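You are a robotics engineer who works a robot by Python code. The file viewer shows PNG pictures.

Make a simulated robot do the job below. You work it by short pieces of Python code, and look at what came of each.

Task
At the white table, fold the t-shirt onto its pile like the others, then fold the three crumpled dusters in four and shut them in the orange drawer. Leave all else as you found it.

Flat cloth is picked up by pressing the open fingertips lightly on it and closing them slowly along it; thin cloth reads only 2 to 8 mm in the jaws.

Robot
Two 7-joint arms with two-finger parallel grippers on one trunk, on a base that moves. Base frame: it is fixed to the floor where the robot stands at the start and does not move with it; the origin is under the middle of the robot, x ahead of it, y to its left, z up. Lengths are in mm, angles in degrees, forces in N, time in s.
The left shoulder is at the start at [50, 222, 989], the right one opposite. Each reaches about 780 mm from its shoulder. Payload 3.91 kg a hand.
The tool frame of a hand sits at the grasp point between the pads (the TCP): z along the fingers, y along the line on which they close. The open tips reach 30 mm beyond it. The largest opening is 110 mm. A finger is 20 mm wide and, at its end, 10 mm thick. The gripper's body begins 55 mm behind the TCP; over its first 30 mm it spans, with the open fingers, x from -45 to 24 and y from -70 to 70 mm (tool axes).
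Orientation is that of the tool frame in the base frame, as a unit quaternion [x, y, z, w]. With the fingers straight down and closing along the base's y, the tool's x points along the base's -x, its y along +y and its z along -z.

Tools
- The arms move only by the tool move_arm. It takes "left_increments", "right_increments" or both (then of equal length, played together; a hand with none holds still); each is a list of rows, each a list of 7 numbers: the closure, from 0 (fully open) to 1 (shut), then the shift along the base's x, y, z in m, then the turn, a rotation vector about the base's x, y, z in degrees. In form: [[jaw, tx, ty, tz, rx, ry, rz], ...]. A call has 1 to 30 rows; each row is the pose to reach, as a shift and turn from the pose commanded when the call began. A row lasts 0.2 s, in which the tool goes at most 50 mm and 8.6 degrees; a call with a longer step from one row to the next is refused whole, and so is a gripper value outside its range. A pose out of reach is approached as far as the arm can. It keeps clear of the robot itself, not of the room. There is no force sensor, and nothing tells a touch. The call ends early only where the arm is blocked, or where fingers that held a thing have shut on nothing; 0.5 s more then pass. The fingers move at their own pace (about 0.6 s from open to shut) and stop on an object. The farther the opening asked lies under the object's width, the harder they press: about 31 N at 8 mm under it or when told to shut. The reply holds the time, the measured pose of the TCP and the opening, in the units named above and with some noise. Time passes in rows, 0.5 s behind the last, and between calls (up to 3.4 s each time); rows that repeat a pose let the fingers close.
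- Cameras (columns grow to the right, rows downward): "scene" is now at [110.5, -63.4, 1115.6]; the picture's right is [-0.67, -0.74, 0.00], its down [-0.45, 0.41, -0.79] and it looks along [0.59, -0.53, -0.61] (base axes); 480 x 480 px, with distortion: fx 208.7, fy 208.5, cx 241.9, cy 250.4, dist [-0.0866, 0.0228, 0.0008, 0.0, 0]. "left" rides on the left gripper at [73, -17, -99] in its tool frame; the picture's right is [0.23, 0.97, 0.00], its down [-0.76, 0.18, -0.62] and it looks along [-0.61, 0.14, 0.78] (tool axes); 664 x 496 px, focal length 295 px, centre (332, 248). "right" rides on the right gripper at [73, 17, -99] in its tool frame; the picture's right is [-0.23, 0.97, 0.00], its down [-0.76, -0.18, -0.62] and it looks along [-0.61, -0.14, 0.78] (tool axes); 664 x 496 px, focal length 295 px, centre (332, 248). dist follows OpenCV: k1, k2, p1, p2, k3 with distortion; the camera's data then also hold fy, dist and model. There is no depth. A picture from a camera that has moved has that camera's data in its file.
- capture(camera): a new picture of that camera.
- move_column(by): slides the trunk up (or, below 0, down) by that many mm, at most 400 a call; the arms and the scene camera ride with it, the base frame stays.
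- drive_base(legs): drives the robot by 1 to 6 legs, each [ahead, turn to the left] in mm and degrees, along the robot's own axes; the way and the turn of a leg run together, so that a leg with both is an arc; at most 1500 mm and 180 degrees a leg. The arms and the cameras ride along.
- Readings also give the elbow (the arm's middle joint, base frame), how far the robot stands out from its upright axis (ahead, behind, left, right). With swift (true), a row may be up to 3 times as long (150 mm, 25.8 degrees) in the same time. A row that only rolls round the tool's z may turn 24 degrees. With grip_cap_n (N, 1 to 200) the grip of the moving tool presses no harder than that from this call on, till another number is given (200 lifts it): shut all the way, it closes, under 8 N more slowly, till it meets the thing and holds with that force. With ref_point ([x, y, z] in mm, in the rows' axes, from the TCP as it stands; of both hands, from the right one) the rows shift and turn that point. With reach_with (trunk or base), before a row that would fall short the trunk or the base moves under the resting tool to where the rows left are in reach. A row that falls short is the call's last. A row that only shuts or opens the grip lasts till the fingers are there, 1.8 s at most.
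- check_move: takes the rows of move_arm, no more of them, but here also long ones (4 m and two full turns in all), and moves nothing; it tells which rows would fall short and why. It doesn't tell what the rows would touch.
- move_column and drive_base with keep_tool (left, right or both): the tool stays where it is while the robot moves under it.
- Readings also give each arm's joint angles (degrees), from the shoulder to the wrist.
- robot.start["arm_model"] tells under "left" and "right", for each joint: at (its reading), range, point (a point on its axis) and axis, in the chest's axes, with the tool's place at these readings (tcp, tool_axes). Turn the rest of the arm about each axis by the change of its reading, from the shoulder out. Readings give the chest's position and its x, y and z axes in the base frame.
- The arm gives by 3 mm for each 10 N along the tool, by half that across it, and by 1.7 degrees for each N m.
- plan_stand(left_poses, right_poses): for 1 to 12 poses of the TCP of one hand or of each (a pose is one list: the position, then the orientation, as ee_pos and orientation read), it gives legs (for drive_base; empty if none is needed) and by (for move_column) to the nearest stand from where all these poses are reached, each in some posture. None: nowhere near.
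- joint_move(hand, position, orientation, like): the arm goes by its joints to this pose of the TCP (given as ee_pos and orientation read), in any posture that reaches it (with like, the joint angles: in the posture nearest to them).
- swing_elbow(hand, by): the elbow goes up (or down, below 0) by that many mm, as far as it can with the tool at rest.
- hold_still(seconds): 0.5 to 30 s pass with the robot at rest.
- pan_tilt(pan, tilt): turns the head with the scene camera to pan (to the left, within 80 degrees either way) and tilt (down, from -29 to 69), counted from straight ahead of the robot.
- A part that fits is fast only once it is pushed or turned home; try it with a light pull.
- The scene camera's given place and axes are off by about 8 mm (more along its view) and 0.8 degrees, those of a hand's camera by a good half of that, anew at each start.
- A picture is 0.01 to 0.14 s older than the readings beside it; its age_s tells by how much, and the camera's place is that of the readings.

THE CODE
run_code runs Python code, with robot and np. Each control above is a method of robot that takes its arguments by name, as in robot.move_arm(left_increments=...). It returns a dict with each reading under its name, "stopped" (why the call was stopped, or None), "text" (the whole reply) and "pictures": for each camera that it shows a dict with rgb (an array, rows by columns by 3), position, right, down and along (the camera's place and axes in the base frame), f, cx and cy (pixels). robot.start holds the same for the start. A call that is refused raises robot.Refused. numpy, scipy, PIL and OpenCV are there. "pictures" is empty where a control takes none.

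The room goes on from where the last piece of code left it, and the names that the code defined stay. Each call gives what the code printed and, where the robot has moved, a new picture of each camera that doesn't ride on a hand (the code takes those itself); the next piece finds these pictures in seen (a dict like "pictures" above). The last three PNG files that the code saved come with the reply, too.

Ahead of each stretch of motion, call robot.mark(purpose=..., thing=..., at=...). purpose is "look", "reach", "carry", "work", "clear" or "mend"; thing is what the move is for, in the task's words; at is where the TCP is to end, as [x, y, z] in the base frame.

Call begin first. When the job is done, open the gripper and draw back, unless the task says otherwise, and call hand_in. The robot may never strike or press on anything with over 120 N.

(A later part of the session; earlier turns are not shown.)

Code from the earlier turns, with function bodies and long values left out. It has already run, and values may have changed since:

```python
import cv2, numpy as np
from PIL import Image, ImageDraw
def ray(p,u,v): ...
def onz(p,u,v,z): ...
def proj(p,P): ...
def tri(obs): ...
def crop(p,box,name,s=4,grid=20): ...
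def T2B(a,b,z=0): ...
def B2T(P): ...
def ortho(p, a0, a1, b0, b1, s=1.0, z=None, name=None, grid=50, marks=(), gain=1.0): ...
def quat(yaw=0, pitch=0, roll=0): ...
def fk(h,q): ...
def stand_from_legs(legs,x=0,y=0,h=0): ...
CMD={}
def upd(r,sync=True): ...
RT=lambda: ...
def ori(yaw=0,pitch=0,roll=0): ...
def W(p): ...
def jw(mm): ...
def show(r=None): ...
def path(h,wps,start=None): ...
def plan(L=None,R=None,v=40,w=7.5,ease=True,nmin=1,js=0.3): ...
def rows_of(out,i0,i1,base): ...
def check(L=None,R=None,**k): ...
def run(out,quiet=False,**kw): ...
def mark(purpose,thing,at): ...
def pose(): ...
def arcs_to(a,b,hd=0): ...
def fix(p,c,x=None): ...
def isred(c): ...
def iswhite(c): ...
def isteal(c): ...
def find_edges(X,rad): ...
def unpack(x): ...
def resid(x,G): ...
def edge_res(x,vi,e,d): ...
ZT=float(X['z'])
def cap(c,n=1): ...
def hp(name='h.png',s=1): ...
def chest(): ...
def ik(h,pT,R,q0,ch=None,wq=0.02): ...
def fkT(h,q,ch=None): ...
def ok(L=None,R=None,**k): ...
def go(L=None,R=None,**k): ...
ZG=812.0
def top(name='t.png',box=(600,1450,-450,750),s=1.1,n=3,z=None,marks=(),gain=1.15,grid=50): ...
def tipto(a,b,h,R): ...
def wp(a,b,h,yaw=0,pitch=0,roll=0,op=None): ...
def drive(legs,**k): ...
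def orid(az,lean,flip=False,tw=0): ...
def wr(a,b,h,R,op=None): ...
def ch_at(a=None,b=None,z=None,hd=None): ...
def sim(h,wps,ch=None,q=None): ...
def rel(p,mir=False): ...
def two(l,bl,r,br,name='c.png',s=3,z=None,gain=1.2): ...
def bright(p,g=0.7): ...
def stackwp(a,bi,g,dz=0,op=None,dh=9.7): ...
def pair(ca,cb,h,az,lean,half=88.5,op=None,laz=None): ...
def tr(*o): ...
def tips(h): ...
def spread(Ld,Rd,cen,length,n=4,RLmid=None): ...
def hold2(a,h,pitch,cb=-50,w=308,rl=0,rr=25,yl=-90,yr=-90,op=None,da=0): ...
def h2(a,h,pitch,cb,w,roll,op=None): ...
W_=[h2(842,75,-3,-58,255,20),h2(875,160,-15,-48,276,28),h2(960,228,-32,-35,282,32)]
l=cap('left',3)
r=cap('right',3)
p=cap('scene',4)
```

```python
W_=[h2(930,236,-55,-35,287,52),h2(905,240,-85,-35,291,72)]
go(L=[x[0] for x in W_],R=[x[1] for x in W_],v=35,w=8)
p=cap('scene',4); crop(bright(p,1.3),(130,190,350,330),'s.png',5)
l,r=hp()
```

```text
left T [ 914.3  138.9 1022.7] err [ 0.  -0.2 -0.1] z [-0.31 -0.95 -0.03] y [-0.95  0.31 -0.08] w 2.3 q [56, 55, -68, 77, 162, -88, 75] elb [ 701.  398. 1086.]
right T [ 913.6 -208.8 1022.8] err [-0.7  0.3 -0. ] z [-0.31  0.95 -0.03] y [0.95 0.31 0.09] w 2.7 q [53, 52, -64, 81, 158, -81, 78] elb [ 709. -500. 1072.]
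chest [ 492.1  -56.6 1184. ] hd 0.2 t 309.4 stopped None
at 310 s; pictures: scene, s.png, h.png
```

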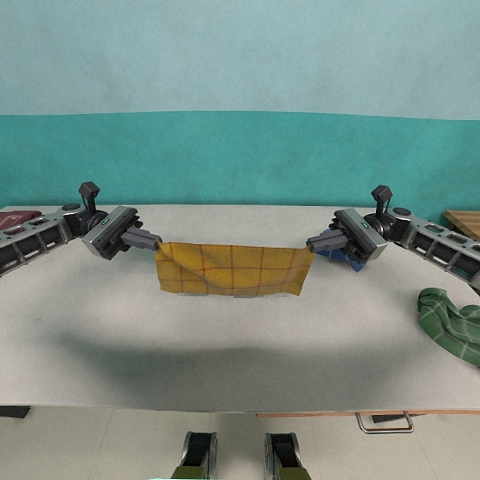

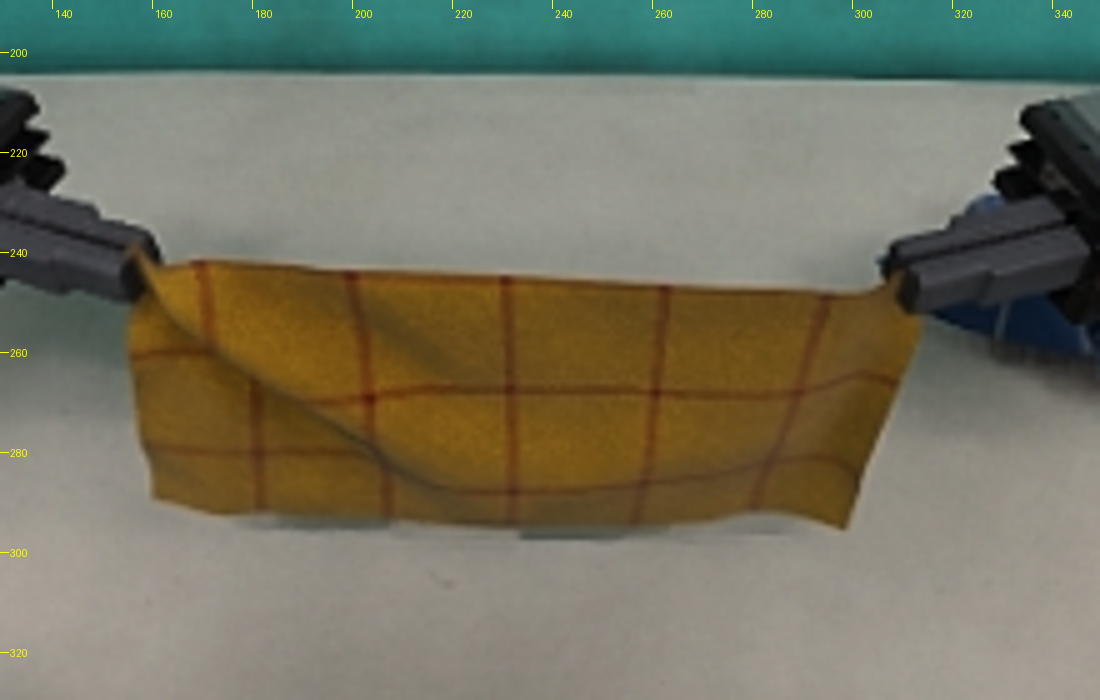

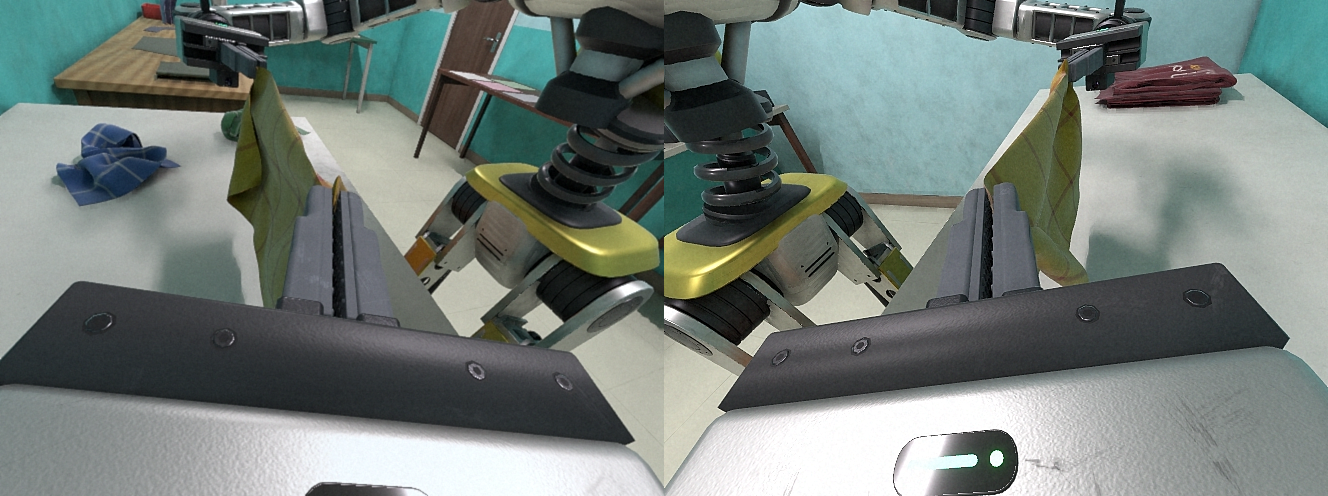

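```python
l=cap('left',3); r=cap('right',3); p=cap('scene',4)
crop(bright(l,1.6),(190,40,380,320),'c.png',4); crop(bright(r,1.5),(290,40,480,320),'d.png',4); crop(bright(p,1.3),(145,225,325,310),'s.png',6)
```

```text
at 310 s; pictures: c.png, d.png, s.png
```

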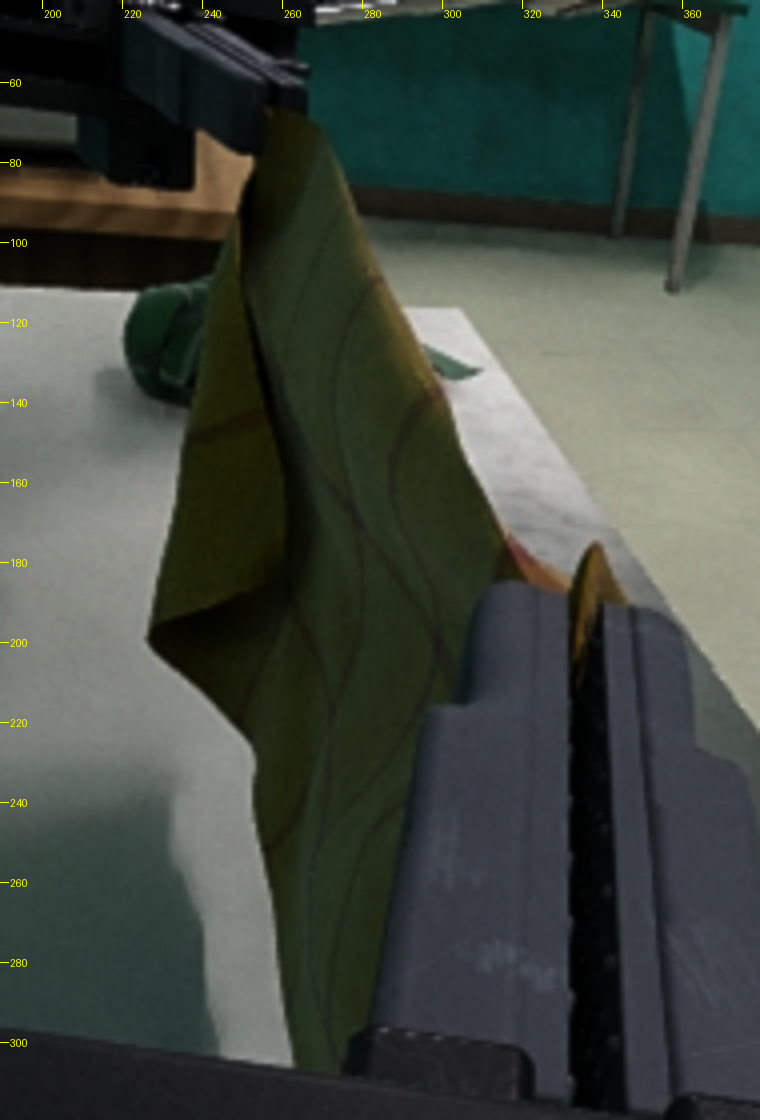

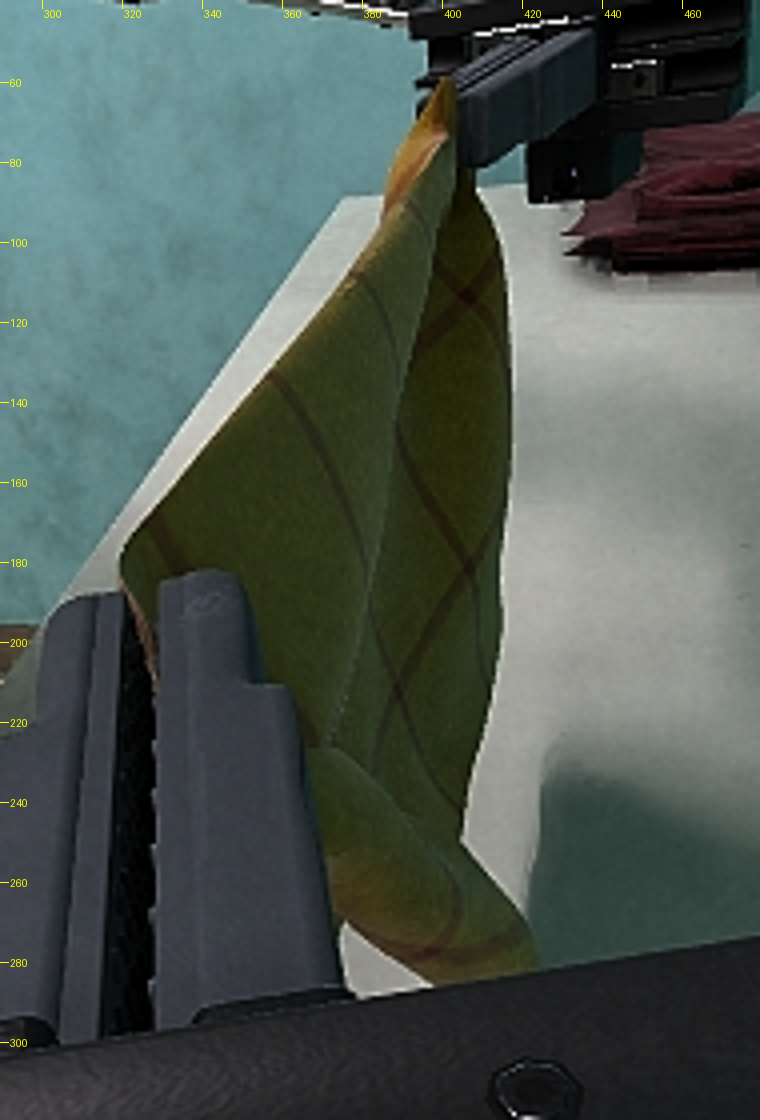

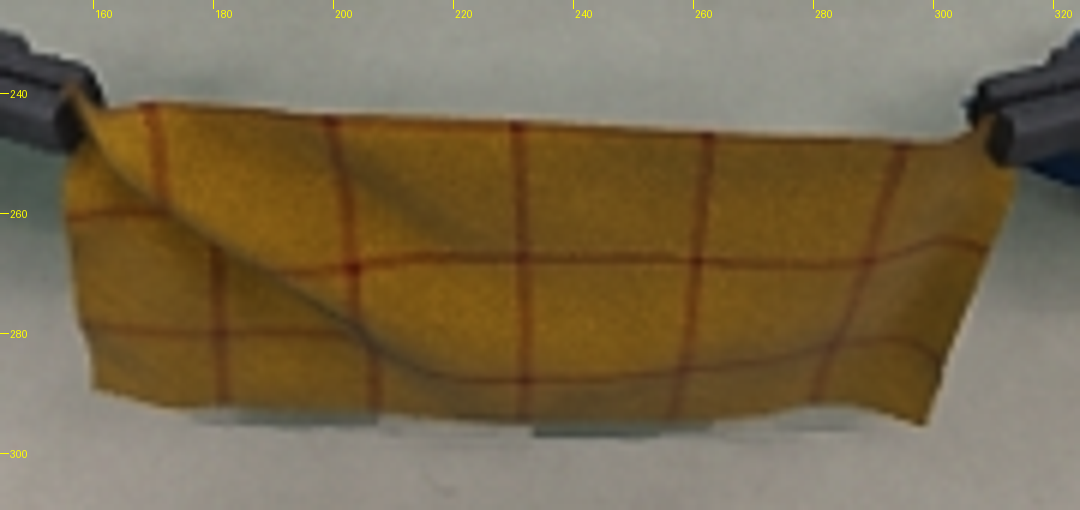

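```python
mark('mend','yellow duster',[829,-29,ZG+8])
W_=[h2(985,205,-55,-31,296,55),h2(960,150,-30,-29,296,42),h2(900,80,-10,-29,296,33),h2(850,28,0,-29,296,28),h2(829,9,0,-29,296,26)]
go(L=[x[0] for x in W_],R=[x[1] for x in W_],v=30,w=7.5)
p=top(box=(780,1100,-280,200),s=2.4,n=3,gain=1.3,grid=20)
l,r=hp()
```

```text
left T [829.5 131.5 818.7] err [ 0.5 -0.6  0.7] z [-0.   -0.44 -0.9 ] y [ 0.    0.9  -0.44] w 2.7 q [46, 63, -78, 114, 80, -53, 44] elb [ 652.  423. 1082.]
right T [ 829.6 -189.5  820.1] err [0.6 0.7 2.1] z [ 0.    0.45 -0.89] y [-0.    0.89  0.45] w 2.7 q [44, 55, -76, 116, 72, -57, 54] elb [ 676. -512. 1054.]
chest [ 491.9  -56.6 1184.3] hd 0.2 t 313.7 stopped None
at 314 s; pictures: scene, t.png, h.png
```

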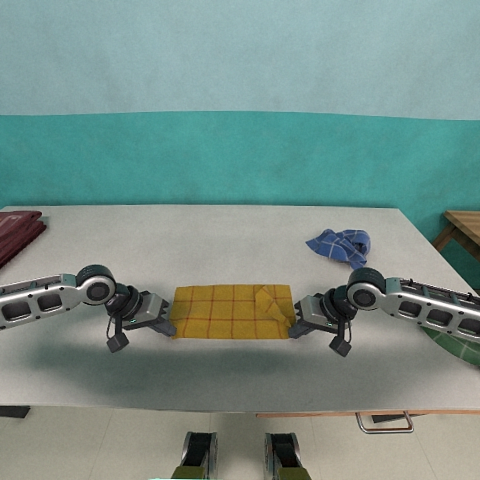

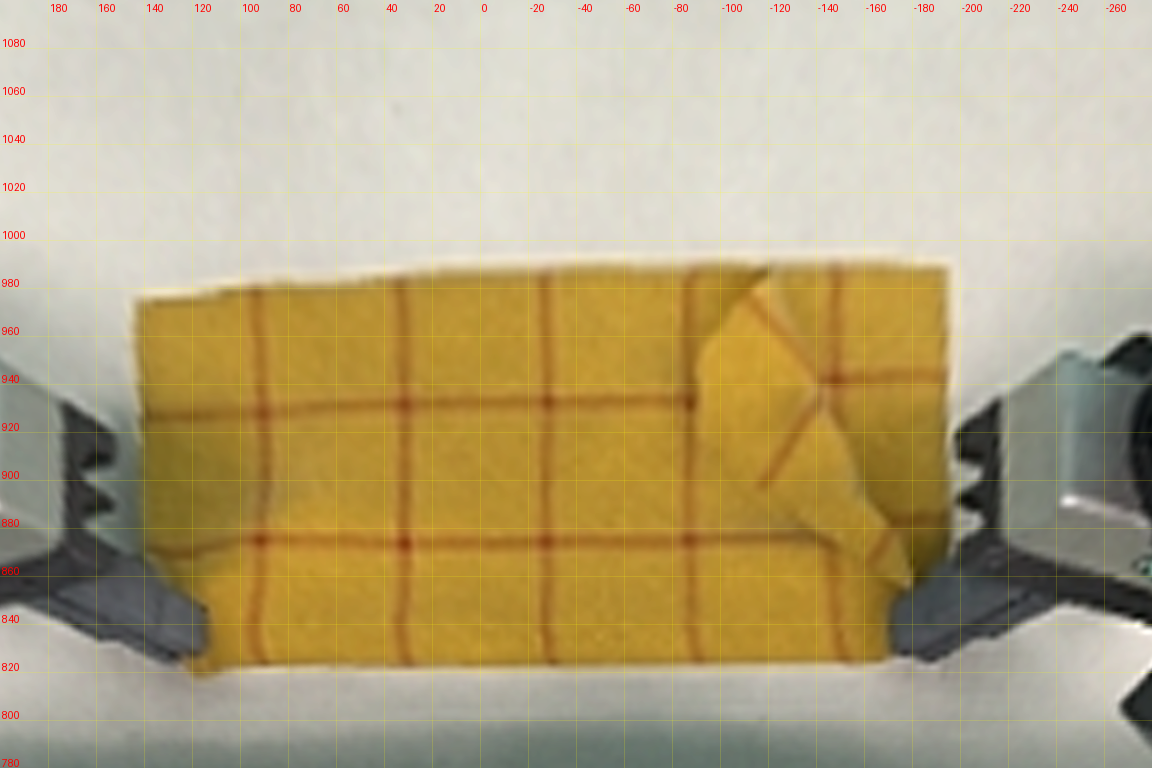

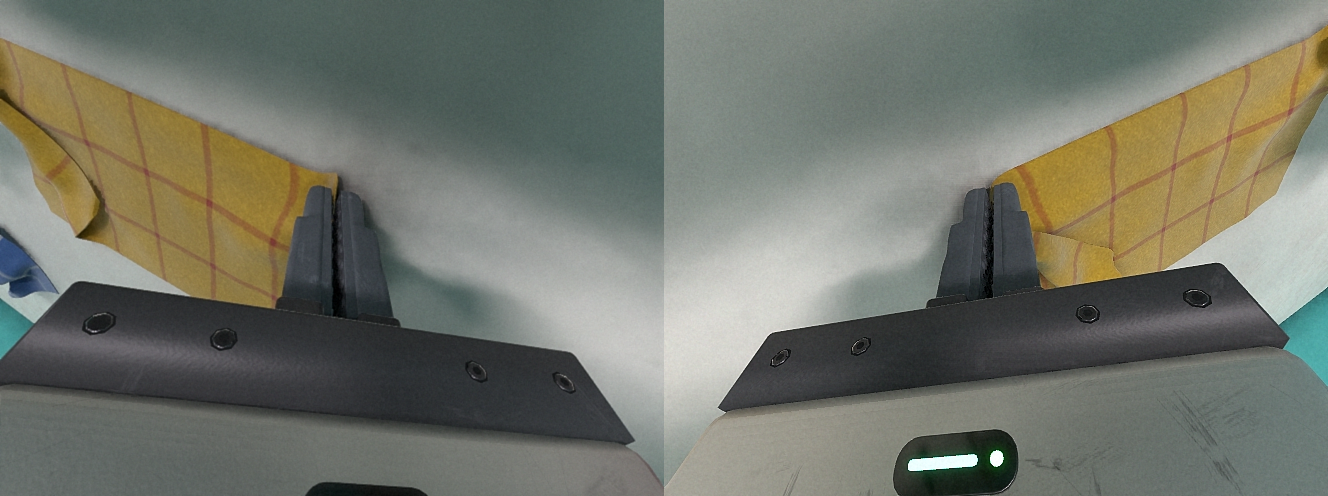

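```python
mark('mend','yellow duster',[997,-212,ZG+3])
go(R=[wp(829,-182,15,0,0,24,30),wp(835,-195,42,-8,0,14,30),wp(885,-130,55,-38,0,5,18),wp(926,-58,24,-66,0,0,12),wp(928,-62,2.6,-66,0,0,12)],v=[15,25,35,35,12],js=0.2)
r=cap('right',2); crop(bright(r,1.15),(150,0,520,330),'c.png',2.6)
p=top(box=(780,1100,-280,200),s=2.4,n=3,gain=1.3,grid=20)
```

```text
left T [829.1 132.3 818.7] err [0.1 0.2 0.7] z [-0.   -0.44 -0.9 ] y [ 0.    0.9  -0.44] w 2.7 q [46, 64, -78, 114, 80, -54, 44] elb [ 651.  424. 1081.]
right T [927.5 -62.2 814.9] err [-0.5 -0.2  0.3] z [-0. -0. -1.] y [ 0.91  0.4  -0.  ] w 12.1 q [56, 11, -78, 79, 57, -89, 131] elb [ 792. -316. 1023.]
chest [ 491.9  -56.7 1183. ] hd 0.2 t 316.9 stopped None
at 317 s; pictures: scene, c.png, t.png
```

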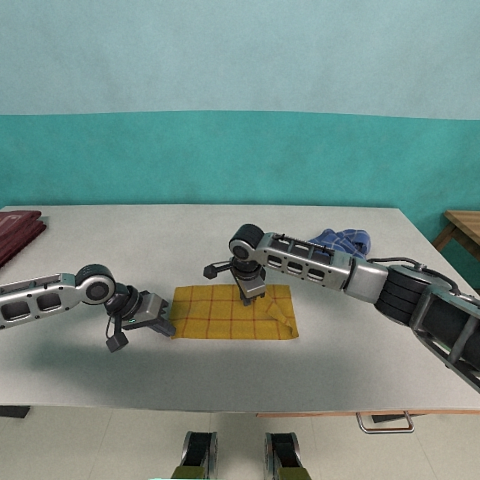

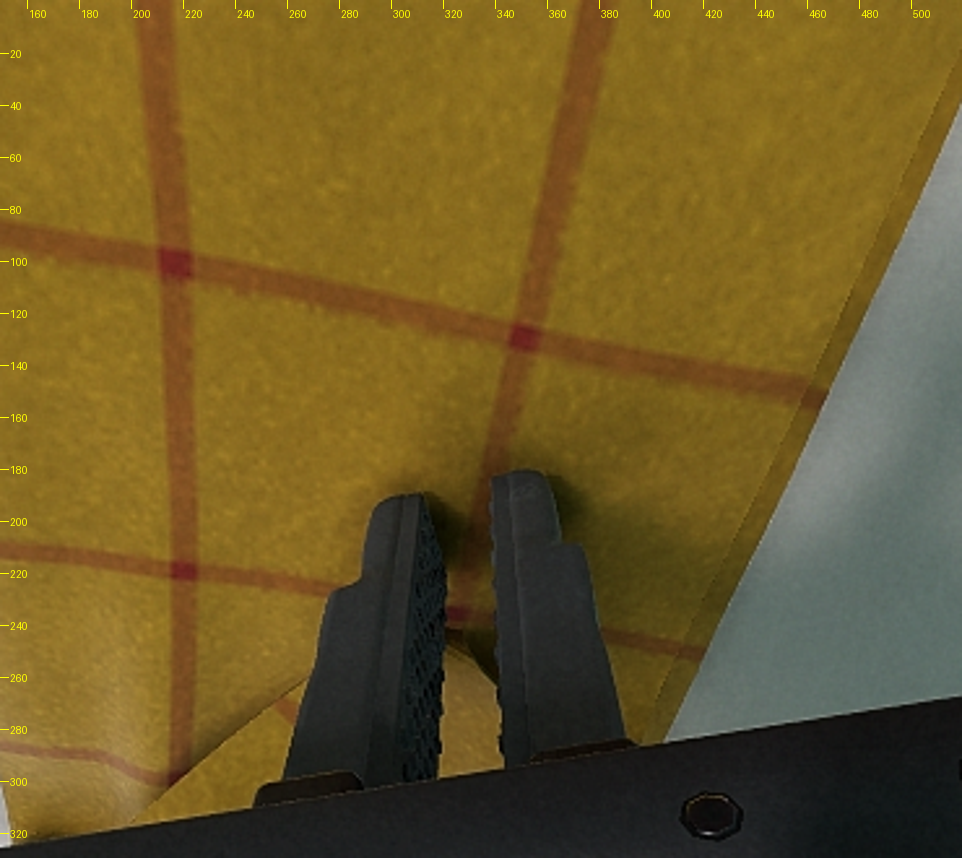

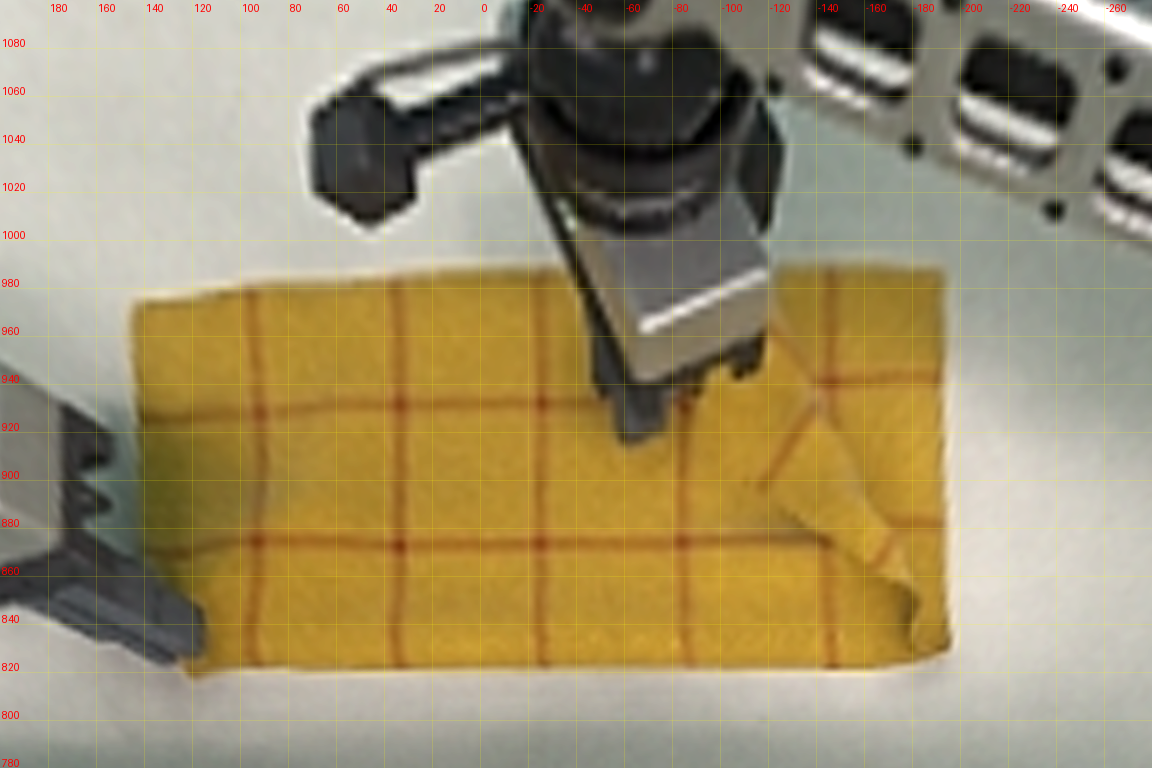

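```python
go(R=[wp(945,-110,2.6,-66,0,0),wp(985,-205,2.6,-66,0,0)],v=22,quiet=True)
go(R=[wp(975,-225,35,-55,0,0,20),wp(905,-235,50,-25,0,0,30),wp(850,-200,45,-5,0,1,34)],v=35)
p=top(box=(780,1100,-280,200),s=2.4,n=3,gain=1.3,grid=20)
r=cap('right',2); crop(bright(r,1.15),(150,0,560,330),'c.png',2.4)
```

```text
left T [829.  132.1 818.6] err [-0.  -0.1  0.6] z [-0.   -0.44 -0.9 ] y [ 0.    0.9  -0.44] w 2.7 q [46, 63, -78, 114, 80, -54, 44] elb [ 651.  424. 1081.]
right T [ 848.9 -200.2  857.8] err [-1.1  0.4  0.8] z [-0.    0.01 -1.  ] y [0.08 1.   0.01] w 33.9 q [58, 44, -80, 116, 64, -88, 76] elb [ 739. -469. 1063.]
chest [ 491.8  -56.8 1183.1] hd 0.2 t 321.4 stopped None
at 321 s; pictures: scene, t.png, c.png
```

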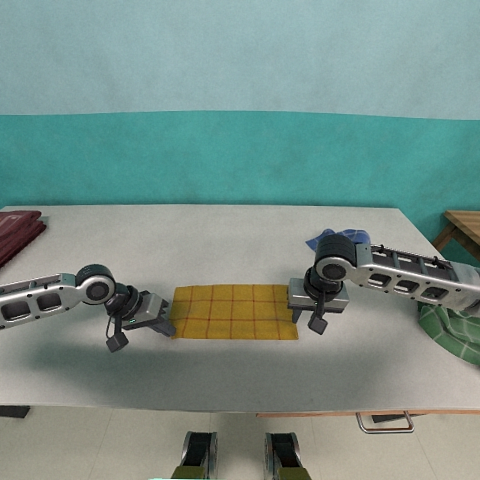

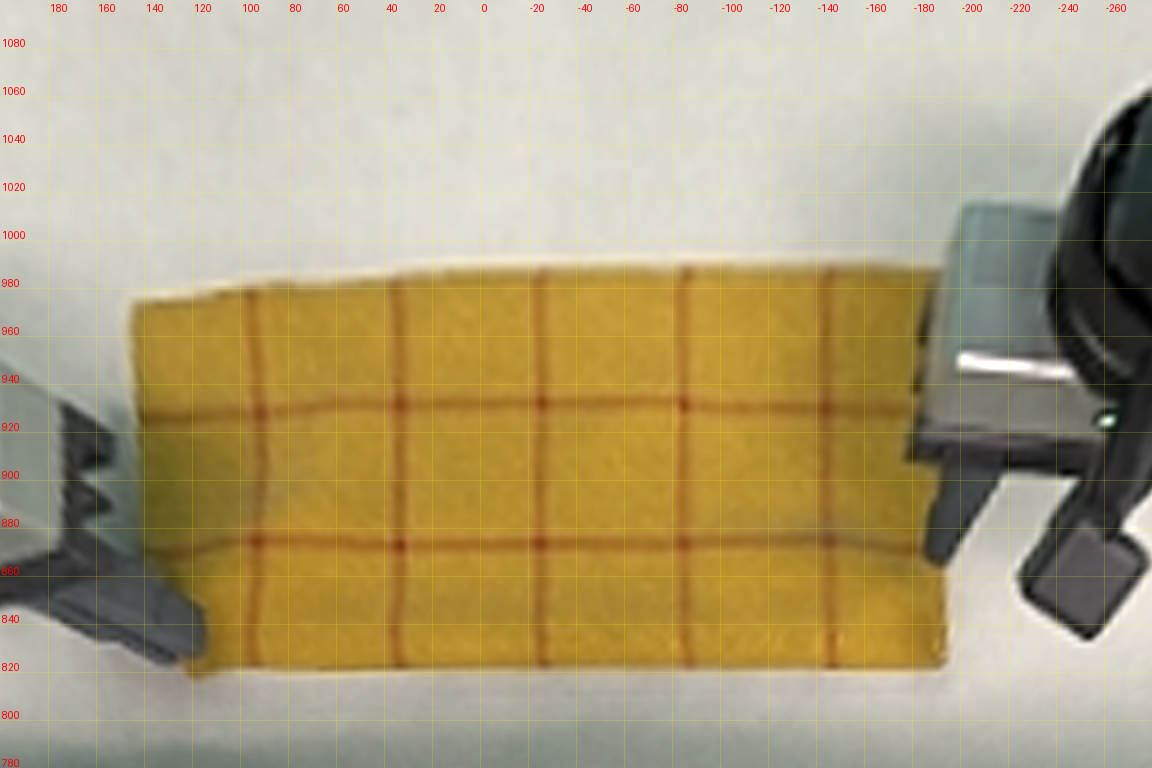

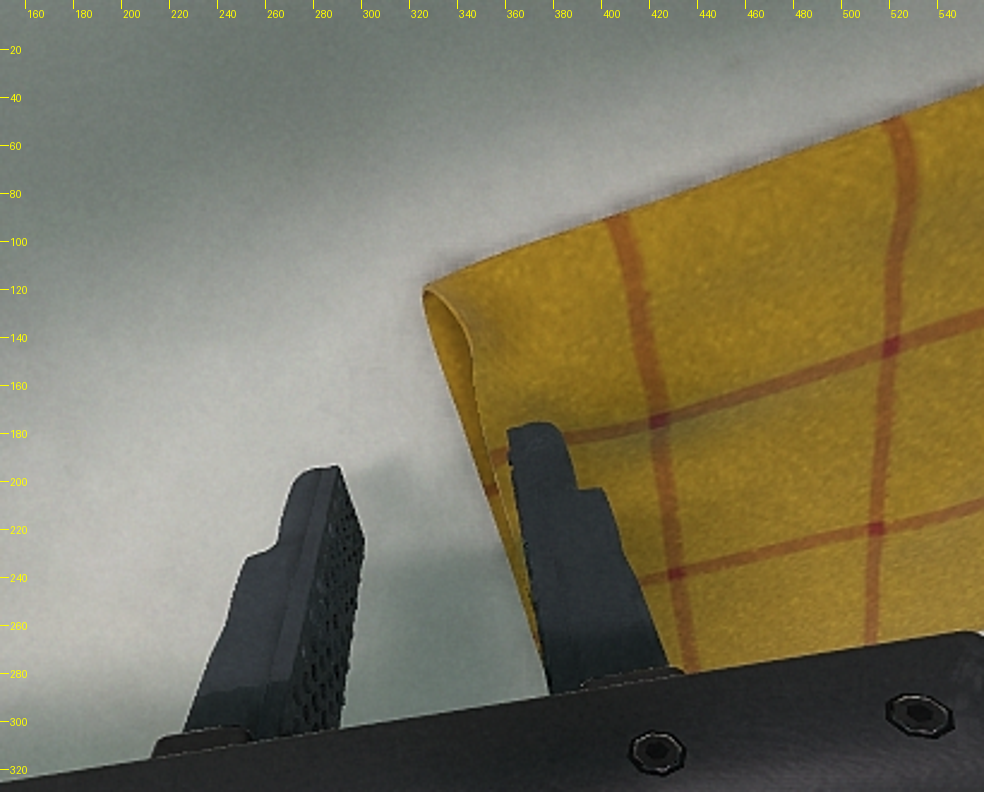

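```python
mark('reach','yellow duster',[978,-172,ZG+30])
go(L=[wp(829,126,15,0,0,-24,30),wp(835,140,45,-12,0,-14,32),wp(890,90,80,-70,0,-4,32),wp(950,-30,75,-135,0,0,32)],
   R=[wp(848,-199,44,-5,0,1,34),wp(842,-192,40,-2,2,1,34),wp(836,-186,34,0,4,2,34),wp(832,-181,28,0,5,2,34)],v=[15,25,40,40],w=8.3,js=0.2)
for w_ in [wp(976,-174,30,-180,0,2,32),wp(976,-178,-4,-180,0,2,32)]:
    sim('left',[w_])
    try: ok([wp(968,-120,50,-165,0,1),w_],None); print('ok')
    except Exception as e: print(str(e)[:600])
```

```text
left T [950.4 -30.3 887.3] err [ 0.4 -0.3  0.3] z [-0.  0. -1.] y [ 0.71 -0.71 -0.01] w 30.4 q [74, 15, -88, 82, 75, -86, -68] elb [ 822.  226. 1105.]
right T [ 829.1 -182.   840. ] err [-0.3  0.   0.1] z [ 0.09  0.03 -1.  ] y [-0.01  1.    0.03] w 33.9 q [54, 43, -83, 121, 54, -85, 77] elb [ 733. -465. 1050.]
chest [ 492.1  -56.6 1183.9] hd 0.2 t 325.9 stopped None
left [ 976. -175.  842.] [  71  -23  -92   29   75  -79 -126] err 0.1 elb [ 794.   33. 1098.] wr [ 976. -182. 1032.]
ok
left [ 976. -179.  808.] [  67  -23  -90   28   70  -75 -127] err 7.6 elb [ 786.   32. 1078.] wr [ 969. -177.  999.]
CHECK: left hand would fall short: row 8 (row 8: joint 2 at its end (1 is at the shoulder); short by 12.0 mm and 2.0 degrees; the last pose is in reach with the trunk moved by -50.0 mm; with reach_with the robot looks for a place from which the rows are in reach)
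at 326 s; pictures: scene
```

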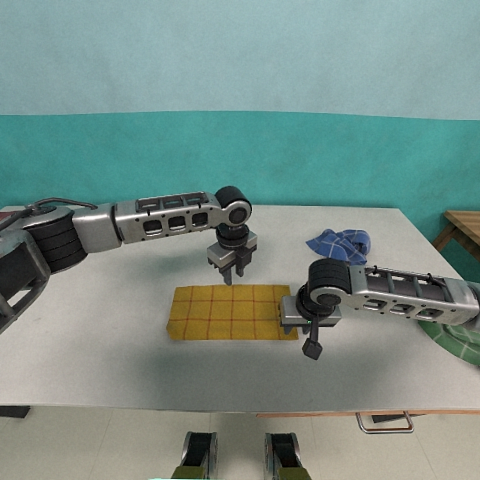

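```python
c0={h:CMD[h] for h in CMD}
upd(robot.move_column(by=-80,keep_tool='both')); show()
go(L=[wp(968,-120,52,-165,0,1,32),wp(976,-176,28,-180,2,2,32)],v=35,w=8.3)
l=cap('left',2); r=cap('right',2)
two(l,(900,1030,-240,-110),r,(780,910,-240,-110),s=4.5,z=ZT+1,gain=1.3)
p=top(box=(780,1100,-280,200),s=2.2,n=3,gain=1.3,grid=20)
```

```text
left T [950.2 -29.9 887.3] err [0. 0. 0.] z [-0.  0. -1.] y [ 0.71 -0.71 -0.  ] w 30.4 q [82, 16, -84, 86, 82, -93, -66] elb [ 830.  232. 1065.]
right T [ 828.8 -182.1  840.8] err [0. 0. 0.] z [ 0.09  0.03 -1.  ] y [-0.01  1.    0.03] w 33.9 q [63, 44, -78, 128, 66, -94, 80] elb [ 750. -469. 1004.]
chest [ 492.   -56.6 1103.4] hd 0.2 t 327.8 stopped None
left T [ 974.6 -176.9  839.3] err [-0.3  0.2 -0.7] z [ 0.03  0.03 -1.  ] y [-0.   -1.   -0.03] w 30.4 q [80, -17, -89, 45, 78, -87, -118] elb [ 816.   61. 1053.]
right T [ 828.8 -182.1  840.1] err [-0.   0.1 -0.7] z [ 0.09  0.03 -1.  ] y [-0.01  1.    0.03] w 33.9 q [63, 44, -78, 128, 66, -94, 80] elb [ 750. -469. 1004.]
chest [ 492.1  -56.7 1103.4] hd 0.2 t 329.6 stopped None
at 330 s; pictures: scene, b.png, c.png, t.png
```

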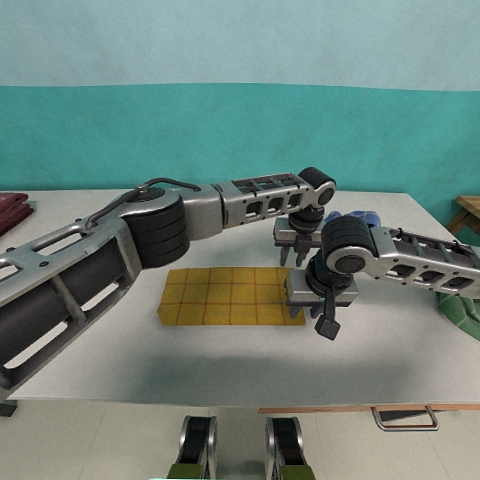

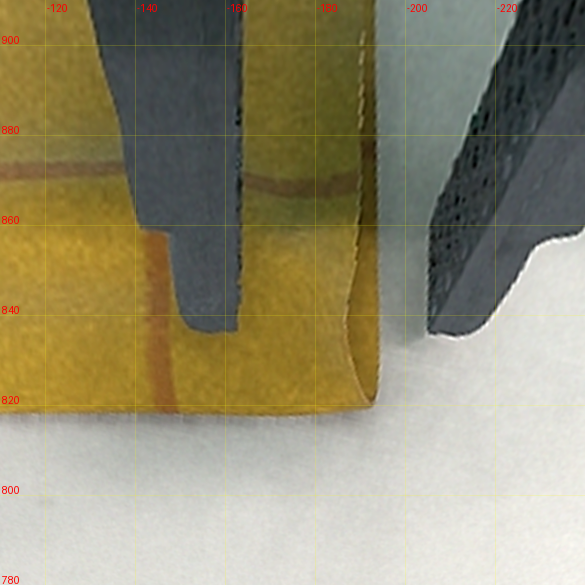

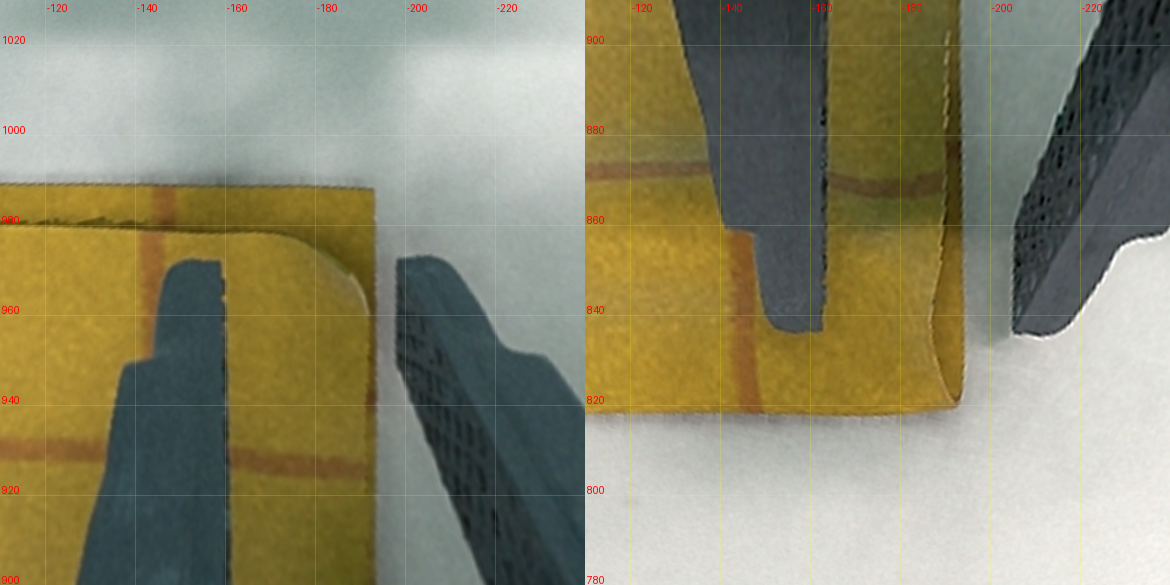

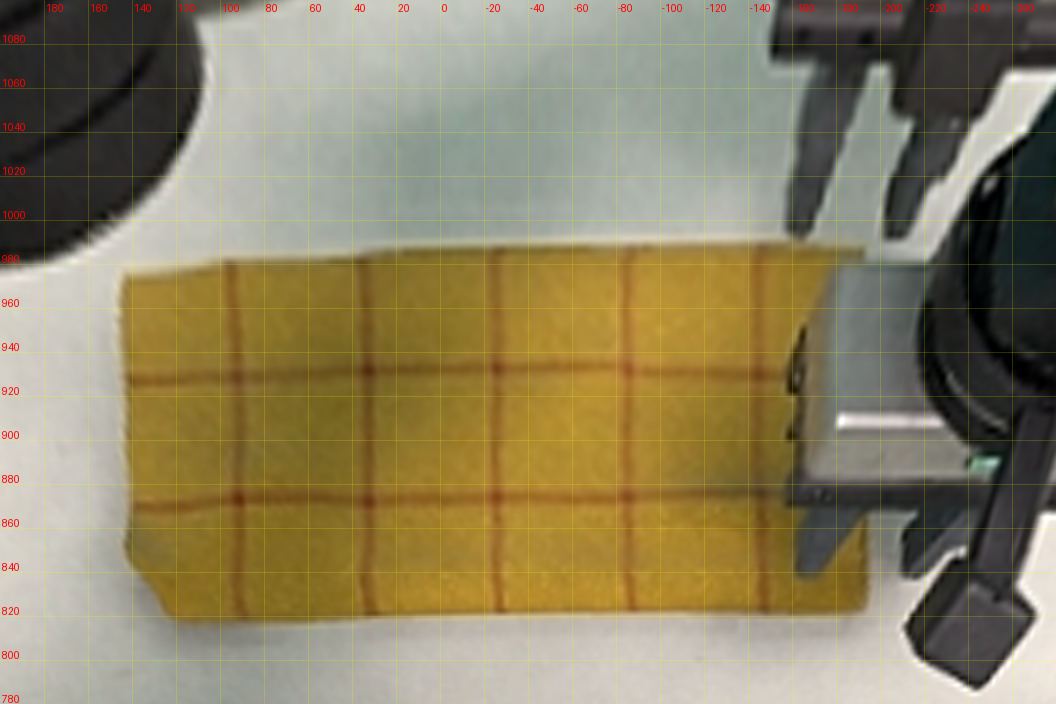

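```python
mark('reach','yellow duster',[900,-164,ZG-5])
go(L=[wp(973,-179.5,9,-180,1,2.3,35),wp(973,-179.5,-5,-180,1,2.3,35)],R=[wp(829,-180,10,0,2,2.3,34),wp(829,-180,-4.5,0,2,2.3,34)],v=[20,8])
go(L=[wp(973,-163,-4.5,-180,1,6,0)],R=[wp(829,-164,-4,0,2,6,0)],js=0.05,ease=False)
l=cap('left',2); r=cap('right',2)
im=np.hstack([bright(l,1.3)['rgb'][60:320,180:500],bright(r,1.15)['rgb'][60:320,170:490]]); Image.fromarray(im).resize((1408,572),Image.BICUBIC).save('c.png')
```

```text
left T [ 972.1 -180.8  811.5] err [-0.4 -0.1  4.5] z [ 0.02  0.04 -1.  ] y [ 0.   -1.   -0.04] w 35.5 q [76, -20, -90, 39, 76, -84, -120] elb [ 808.   47. 1040.]
right T [ 828.  -180.3  811.1] err [0.  0.9 3.6] z [ 0.04  0.04 -1.  ] y [0.   1.   0.04] w 33.9 q [60, 43, -79, 124, 65, -91, 78] elb [ 745. -466.  991.]
chest [ 491.   -56.3 1103.9] hd 0.2 t 330.6 stopped None
left T [ 970.5 -169.1  811.8] err [-2.  -3.   4.5] z [ 0.02  0.1  -1.  ] y [-0.  -1.  -0.1] w 6.2 q [77, -19, -91, 41, 76, -87, -120] elb [ 809.   51. 1040.]
right T [ 829.  -167.6  811.3] err [ 1.  -0.4  3.5] z [ 0.04  0.1  -0.99] y [0.01 0.99 0.1 ] w 3.1 q [59, 43, -78, 124, 64, -88, 78] elb [ 744. -466.  987.]
chest [ 490.9  -56.6 1103.4] hd 0.2 t 332.5 stopped None
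at 332 s; pictures: scene, c.png
```

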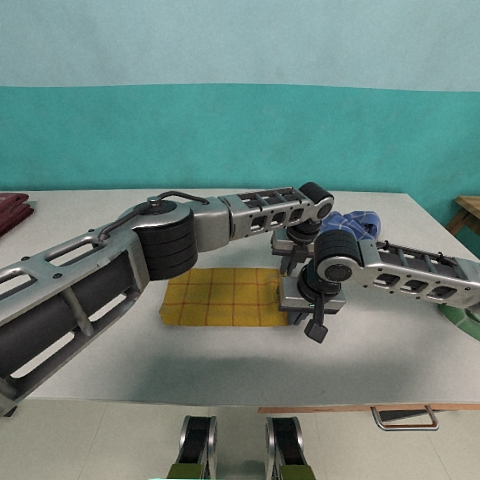

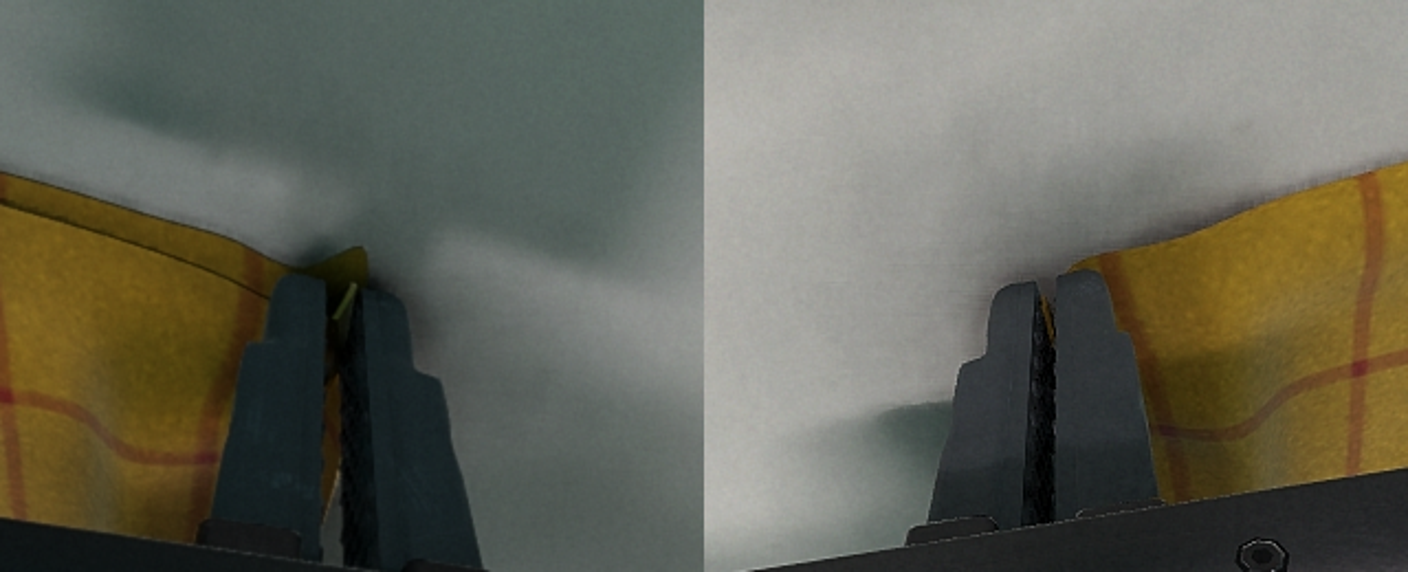

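```python
mark('work','yellow duster',[900,-145,ZG+50])
go(L=[wp(973,-160,14,-180,1,9),wp(973,-146,48,-180,2,12)],R=[wp(829,-161,14,0,2,9),wp(829,-146,48,0,2,12)],v=20,ease=False)
l=cap('left',2); r=cap('right',2)
im=np.hstack([bright(l,1.3)['rgb'][60:320,180:500],bright(r,1.15)['rgb'][60:320,170:490]]); Image.fromarray(im).resize((1408,572),Image.BICUBIC).save('c.png')
```

```text
left T [ 971.4 -152.2  859.7] err [-0.6  0.1  0.4] z [ 0.04  0.2  -0.98] y [ 0.   -0.98 -0.2 ] w 2.0 q [83, -18, -92, 45, 78, -95, -117] elb [ 817.   56. 1070.]
right T [ 828.  -151.9  859. ] err [ 0.   0.4 -0.3] z [ 0.04  0.21 -0.98] y [-0.01  0.98  0.21] w 2.0 q [62, 43, -72, 127, 72, -88, 79] elb [ 749. -467. 1000.]
chest [ 492.   -56.6 1104.3] hd 0.2 t 333.7 stopped None
at 334 s; pictures: scene, c.png
```

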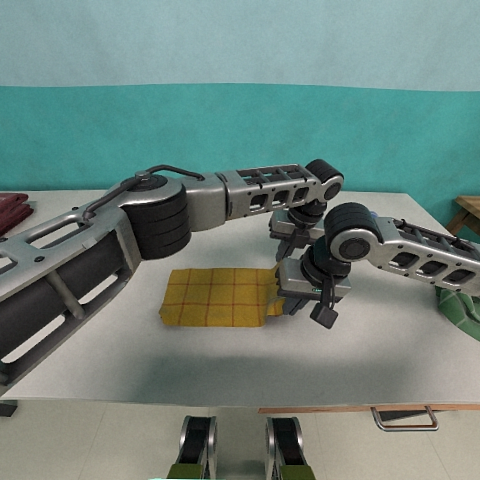

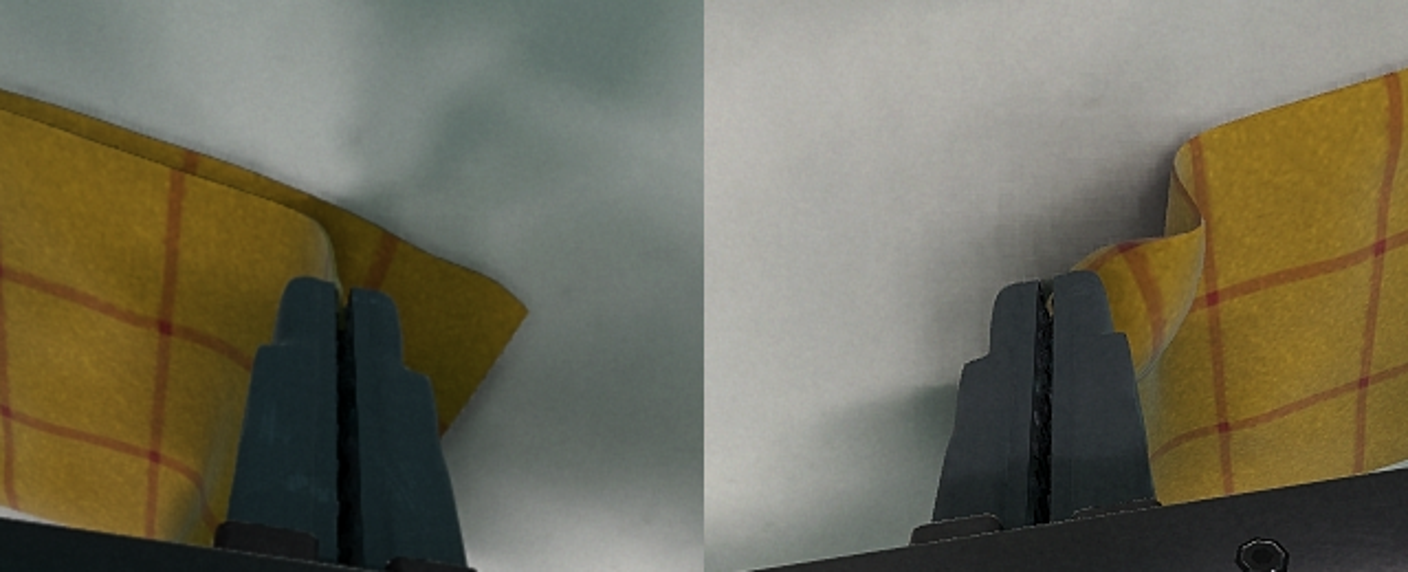

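```python
l=cap('left',3); p=cap('scene',3)
ortho(l,880,1020,-230,-70,6,z=ZT+1,name='c.png',grid=20,gain=1.5)
crop(bright(p,1.3),(240,240,330,335),'s.png',8)
```

```text
at 334 s; pictures: c.png, s.png
```

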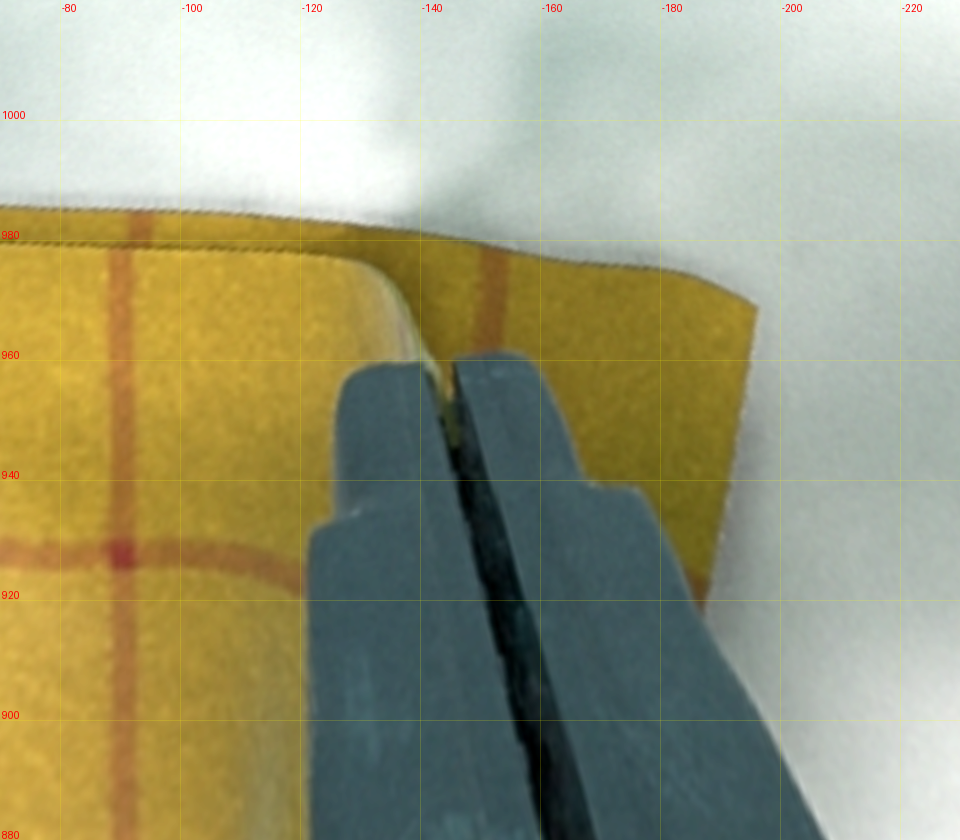

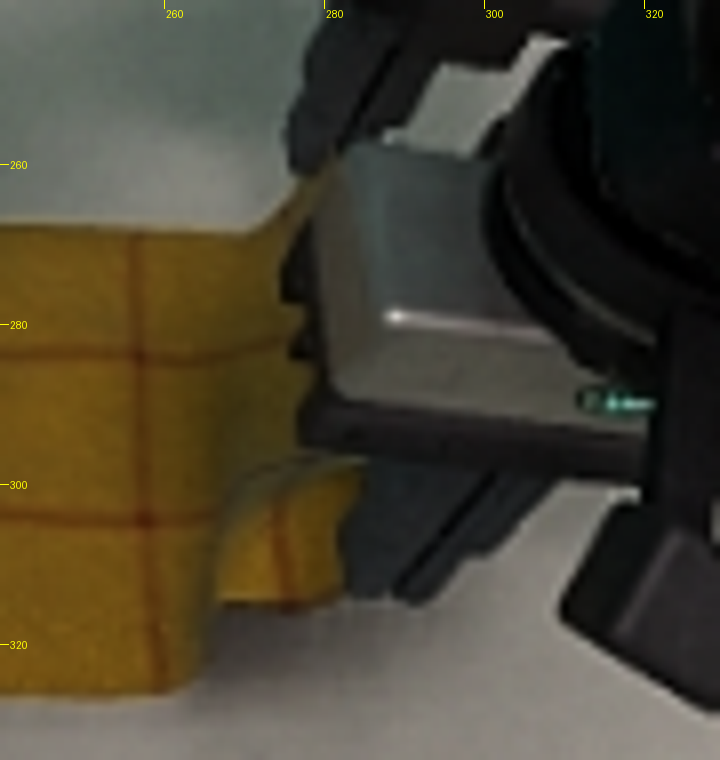

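```python
mark('mend','yellow duster',[965,-150,ZG-4])
go(L=[wp(968,-172,24,-180,1,4),wp(965,-175,20,-180,1,2.2,54)],R=[wp(829,-160,36,0,2,12),wp(829,-164,32,0,2,12)],v=20,js=0.2)
l=cap('left',2); ortho(l,880,1020,-230,-70,6,z=ZT+2,name='c.png',grid=20,gain=1.5)
```

```text
left T [ 964.7 -175.8  831.6] err [ 0.2  0.3 -0.4] z [ 0.02  0.04 -1.  ] y [ 0.   -1.   -0.04] w 53.4 q [79, -16, -90, 48, 77, -87, -116] elb [ 816.   65. 1049.]
right T [ 827.8 -169.8  842.9] err [-0.2  0.5 -0.4] z [ 0.04  0.21 -0.98] y [-0.01  0.98  0.21] w 2.0 q [59, 47, -73, 127, 71, -85, 76] elb [ 734. -483.  999.]
chest [ 492.1  -56.4 1104.3] hd 0.2 t 335.1 stopped None
at 335 s; pictures: scene, c.png
```

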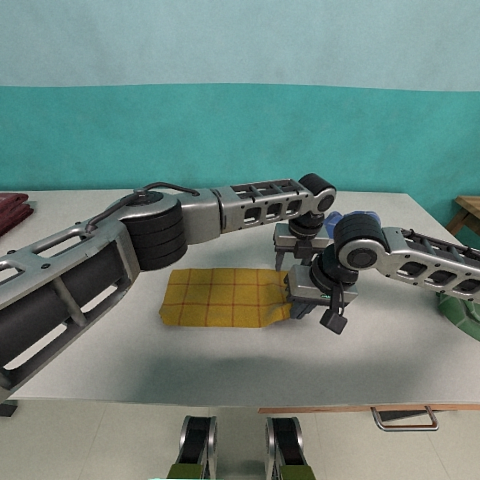

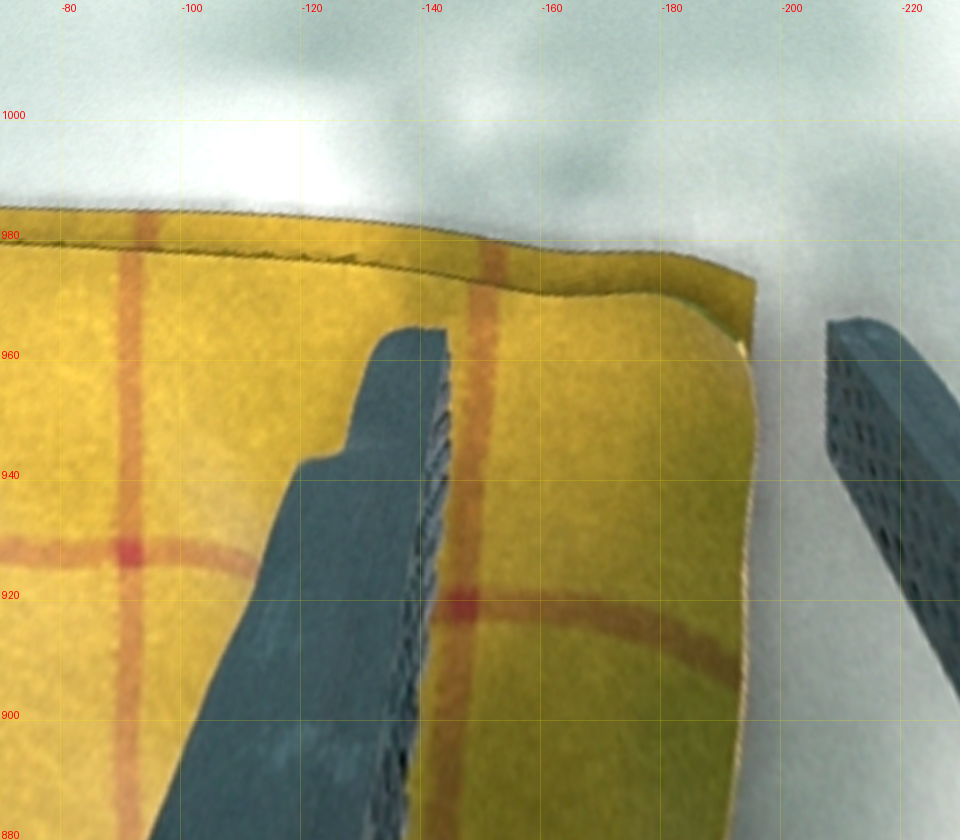

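```python
go(L=[wp(965,-173,8,-180,0,2.0,54),wp(965,-173,-6,-180,0,2.0,54)],v=[15,8],quiet=True)
go(L=[wp(965,-157,-6,-180,0,3.6,22)],js=0.05,ease=False)
l=cap('left',2); crop(bright(l,1.4),(200,80,480,320),'c.png',3.5)
```

```text
left T [ 964.3 -161.2  811.3] err [-0.7 -2.3  5.4] z [ 0.    0.06 -1.  ] y [-0.   -1.   -0.06] w 21.1 q [76, -14, -90, 48, 76, -86, -117] elb [ 817.   73. 1037.]
right T [ 827.3 -169.8  843.2] err [-0.7  0.4 -0.1] z [ 0.04  0.21 -0.98] y [-0.01  0.98  0.21] w 2.0 q [59, 47, -73, 127, 71, -85, 76] elb [ 734. -483.  999.]
chest [ 491.3  -56.4 1104.3] hd 0.2 t 337.8 stopped None
at 338 s; pictures: scene, c.png
```

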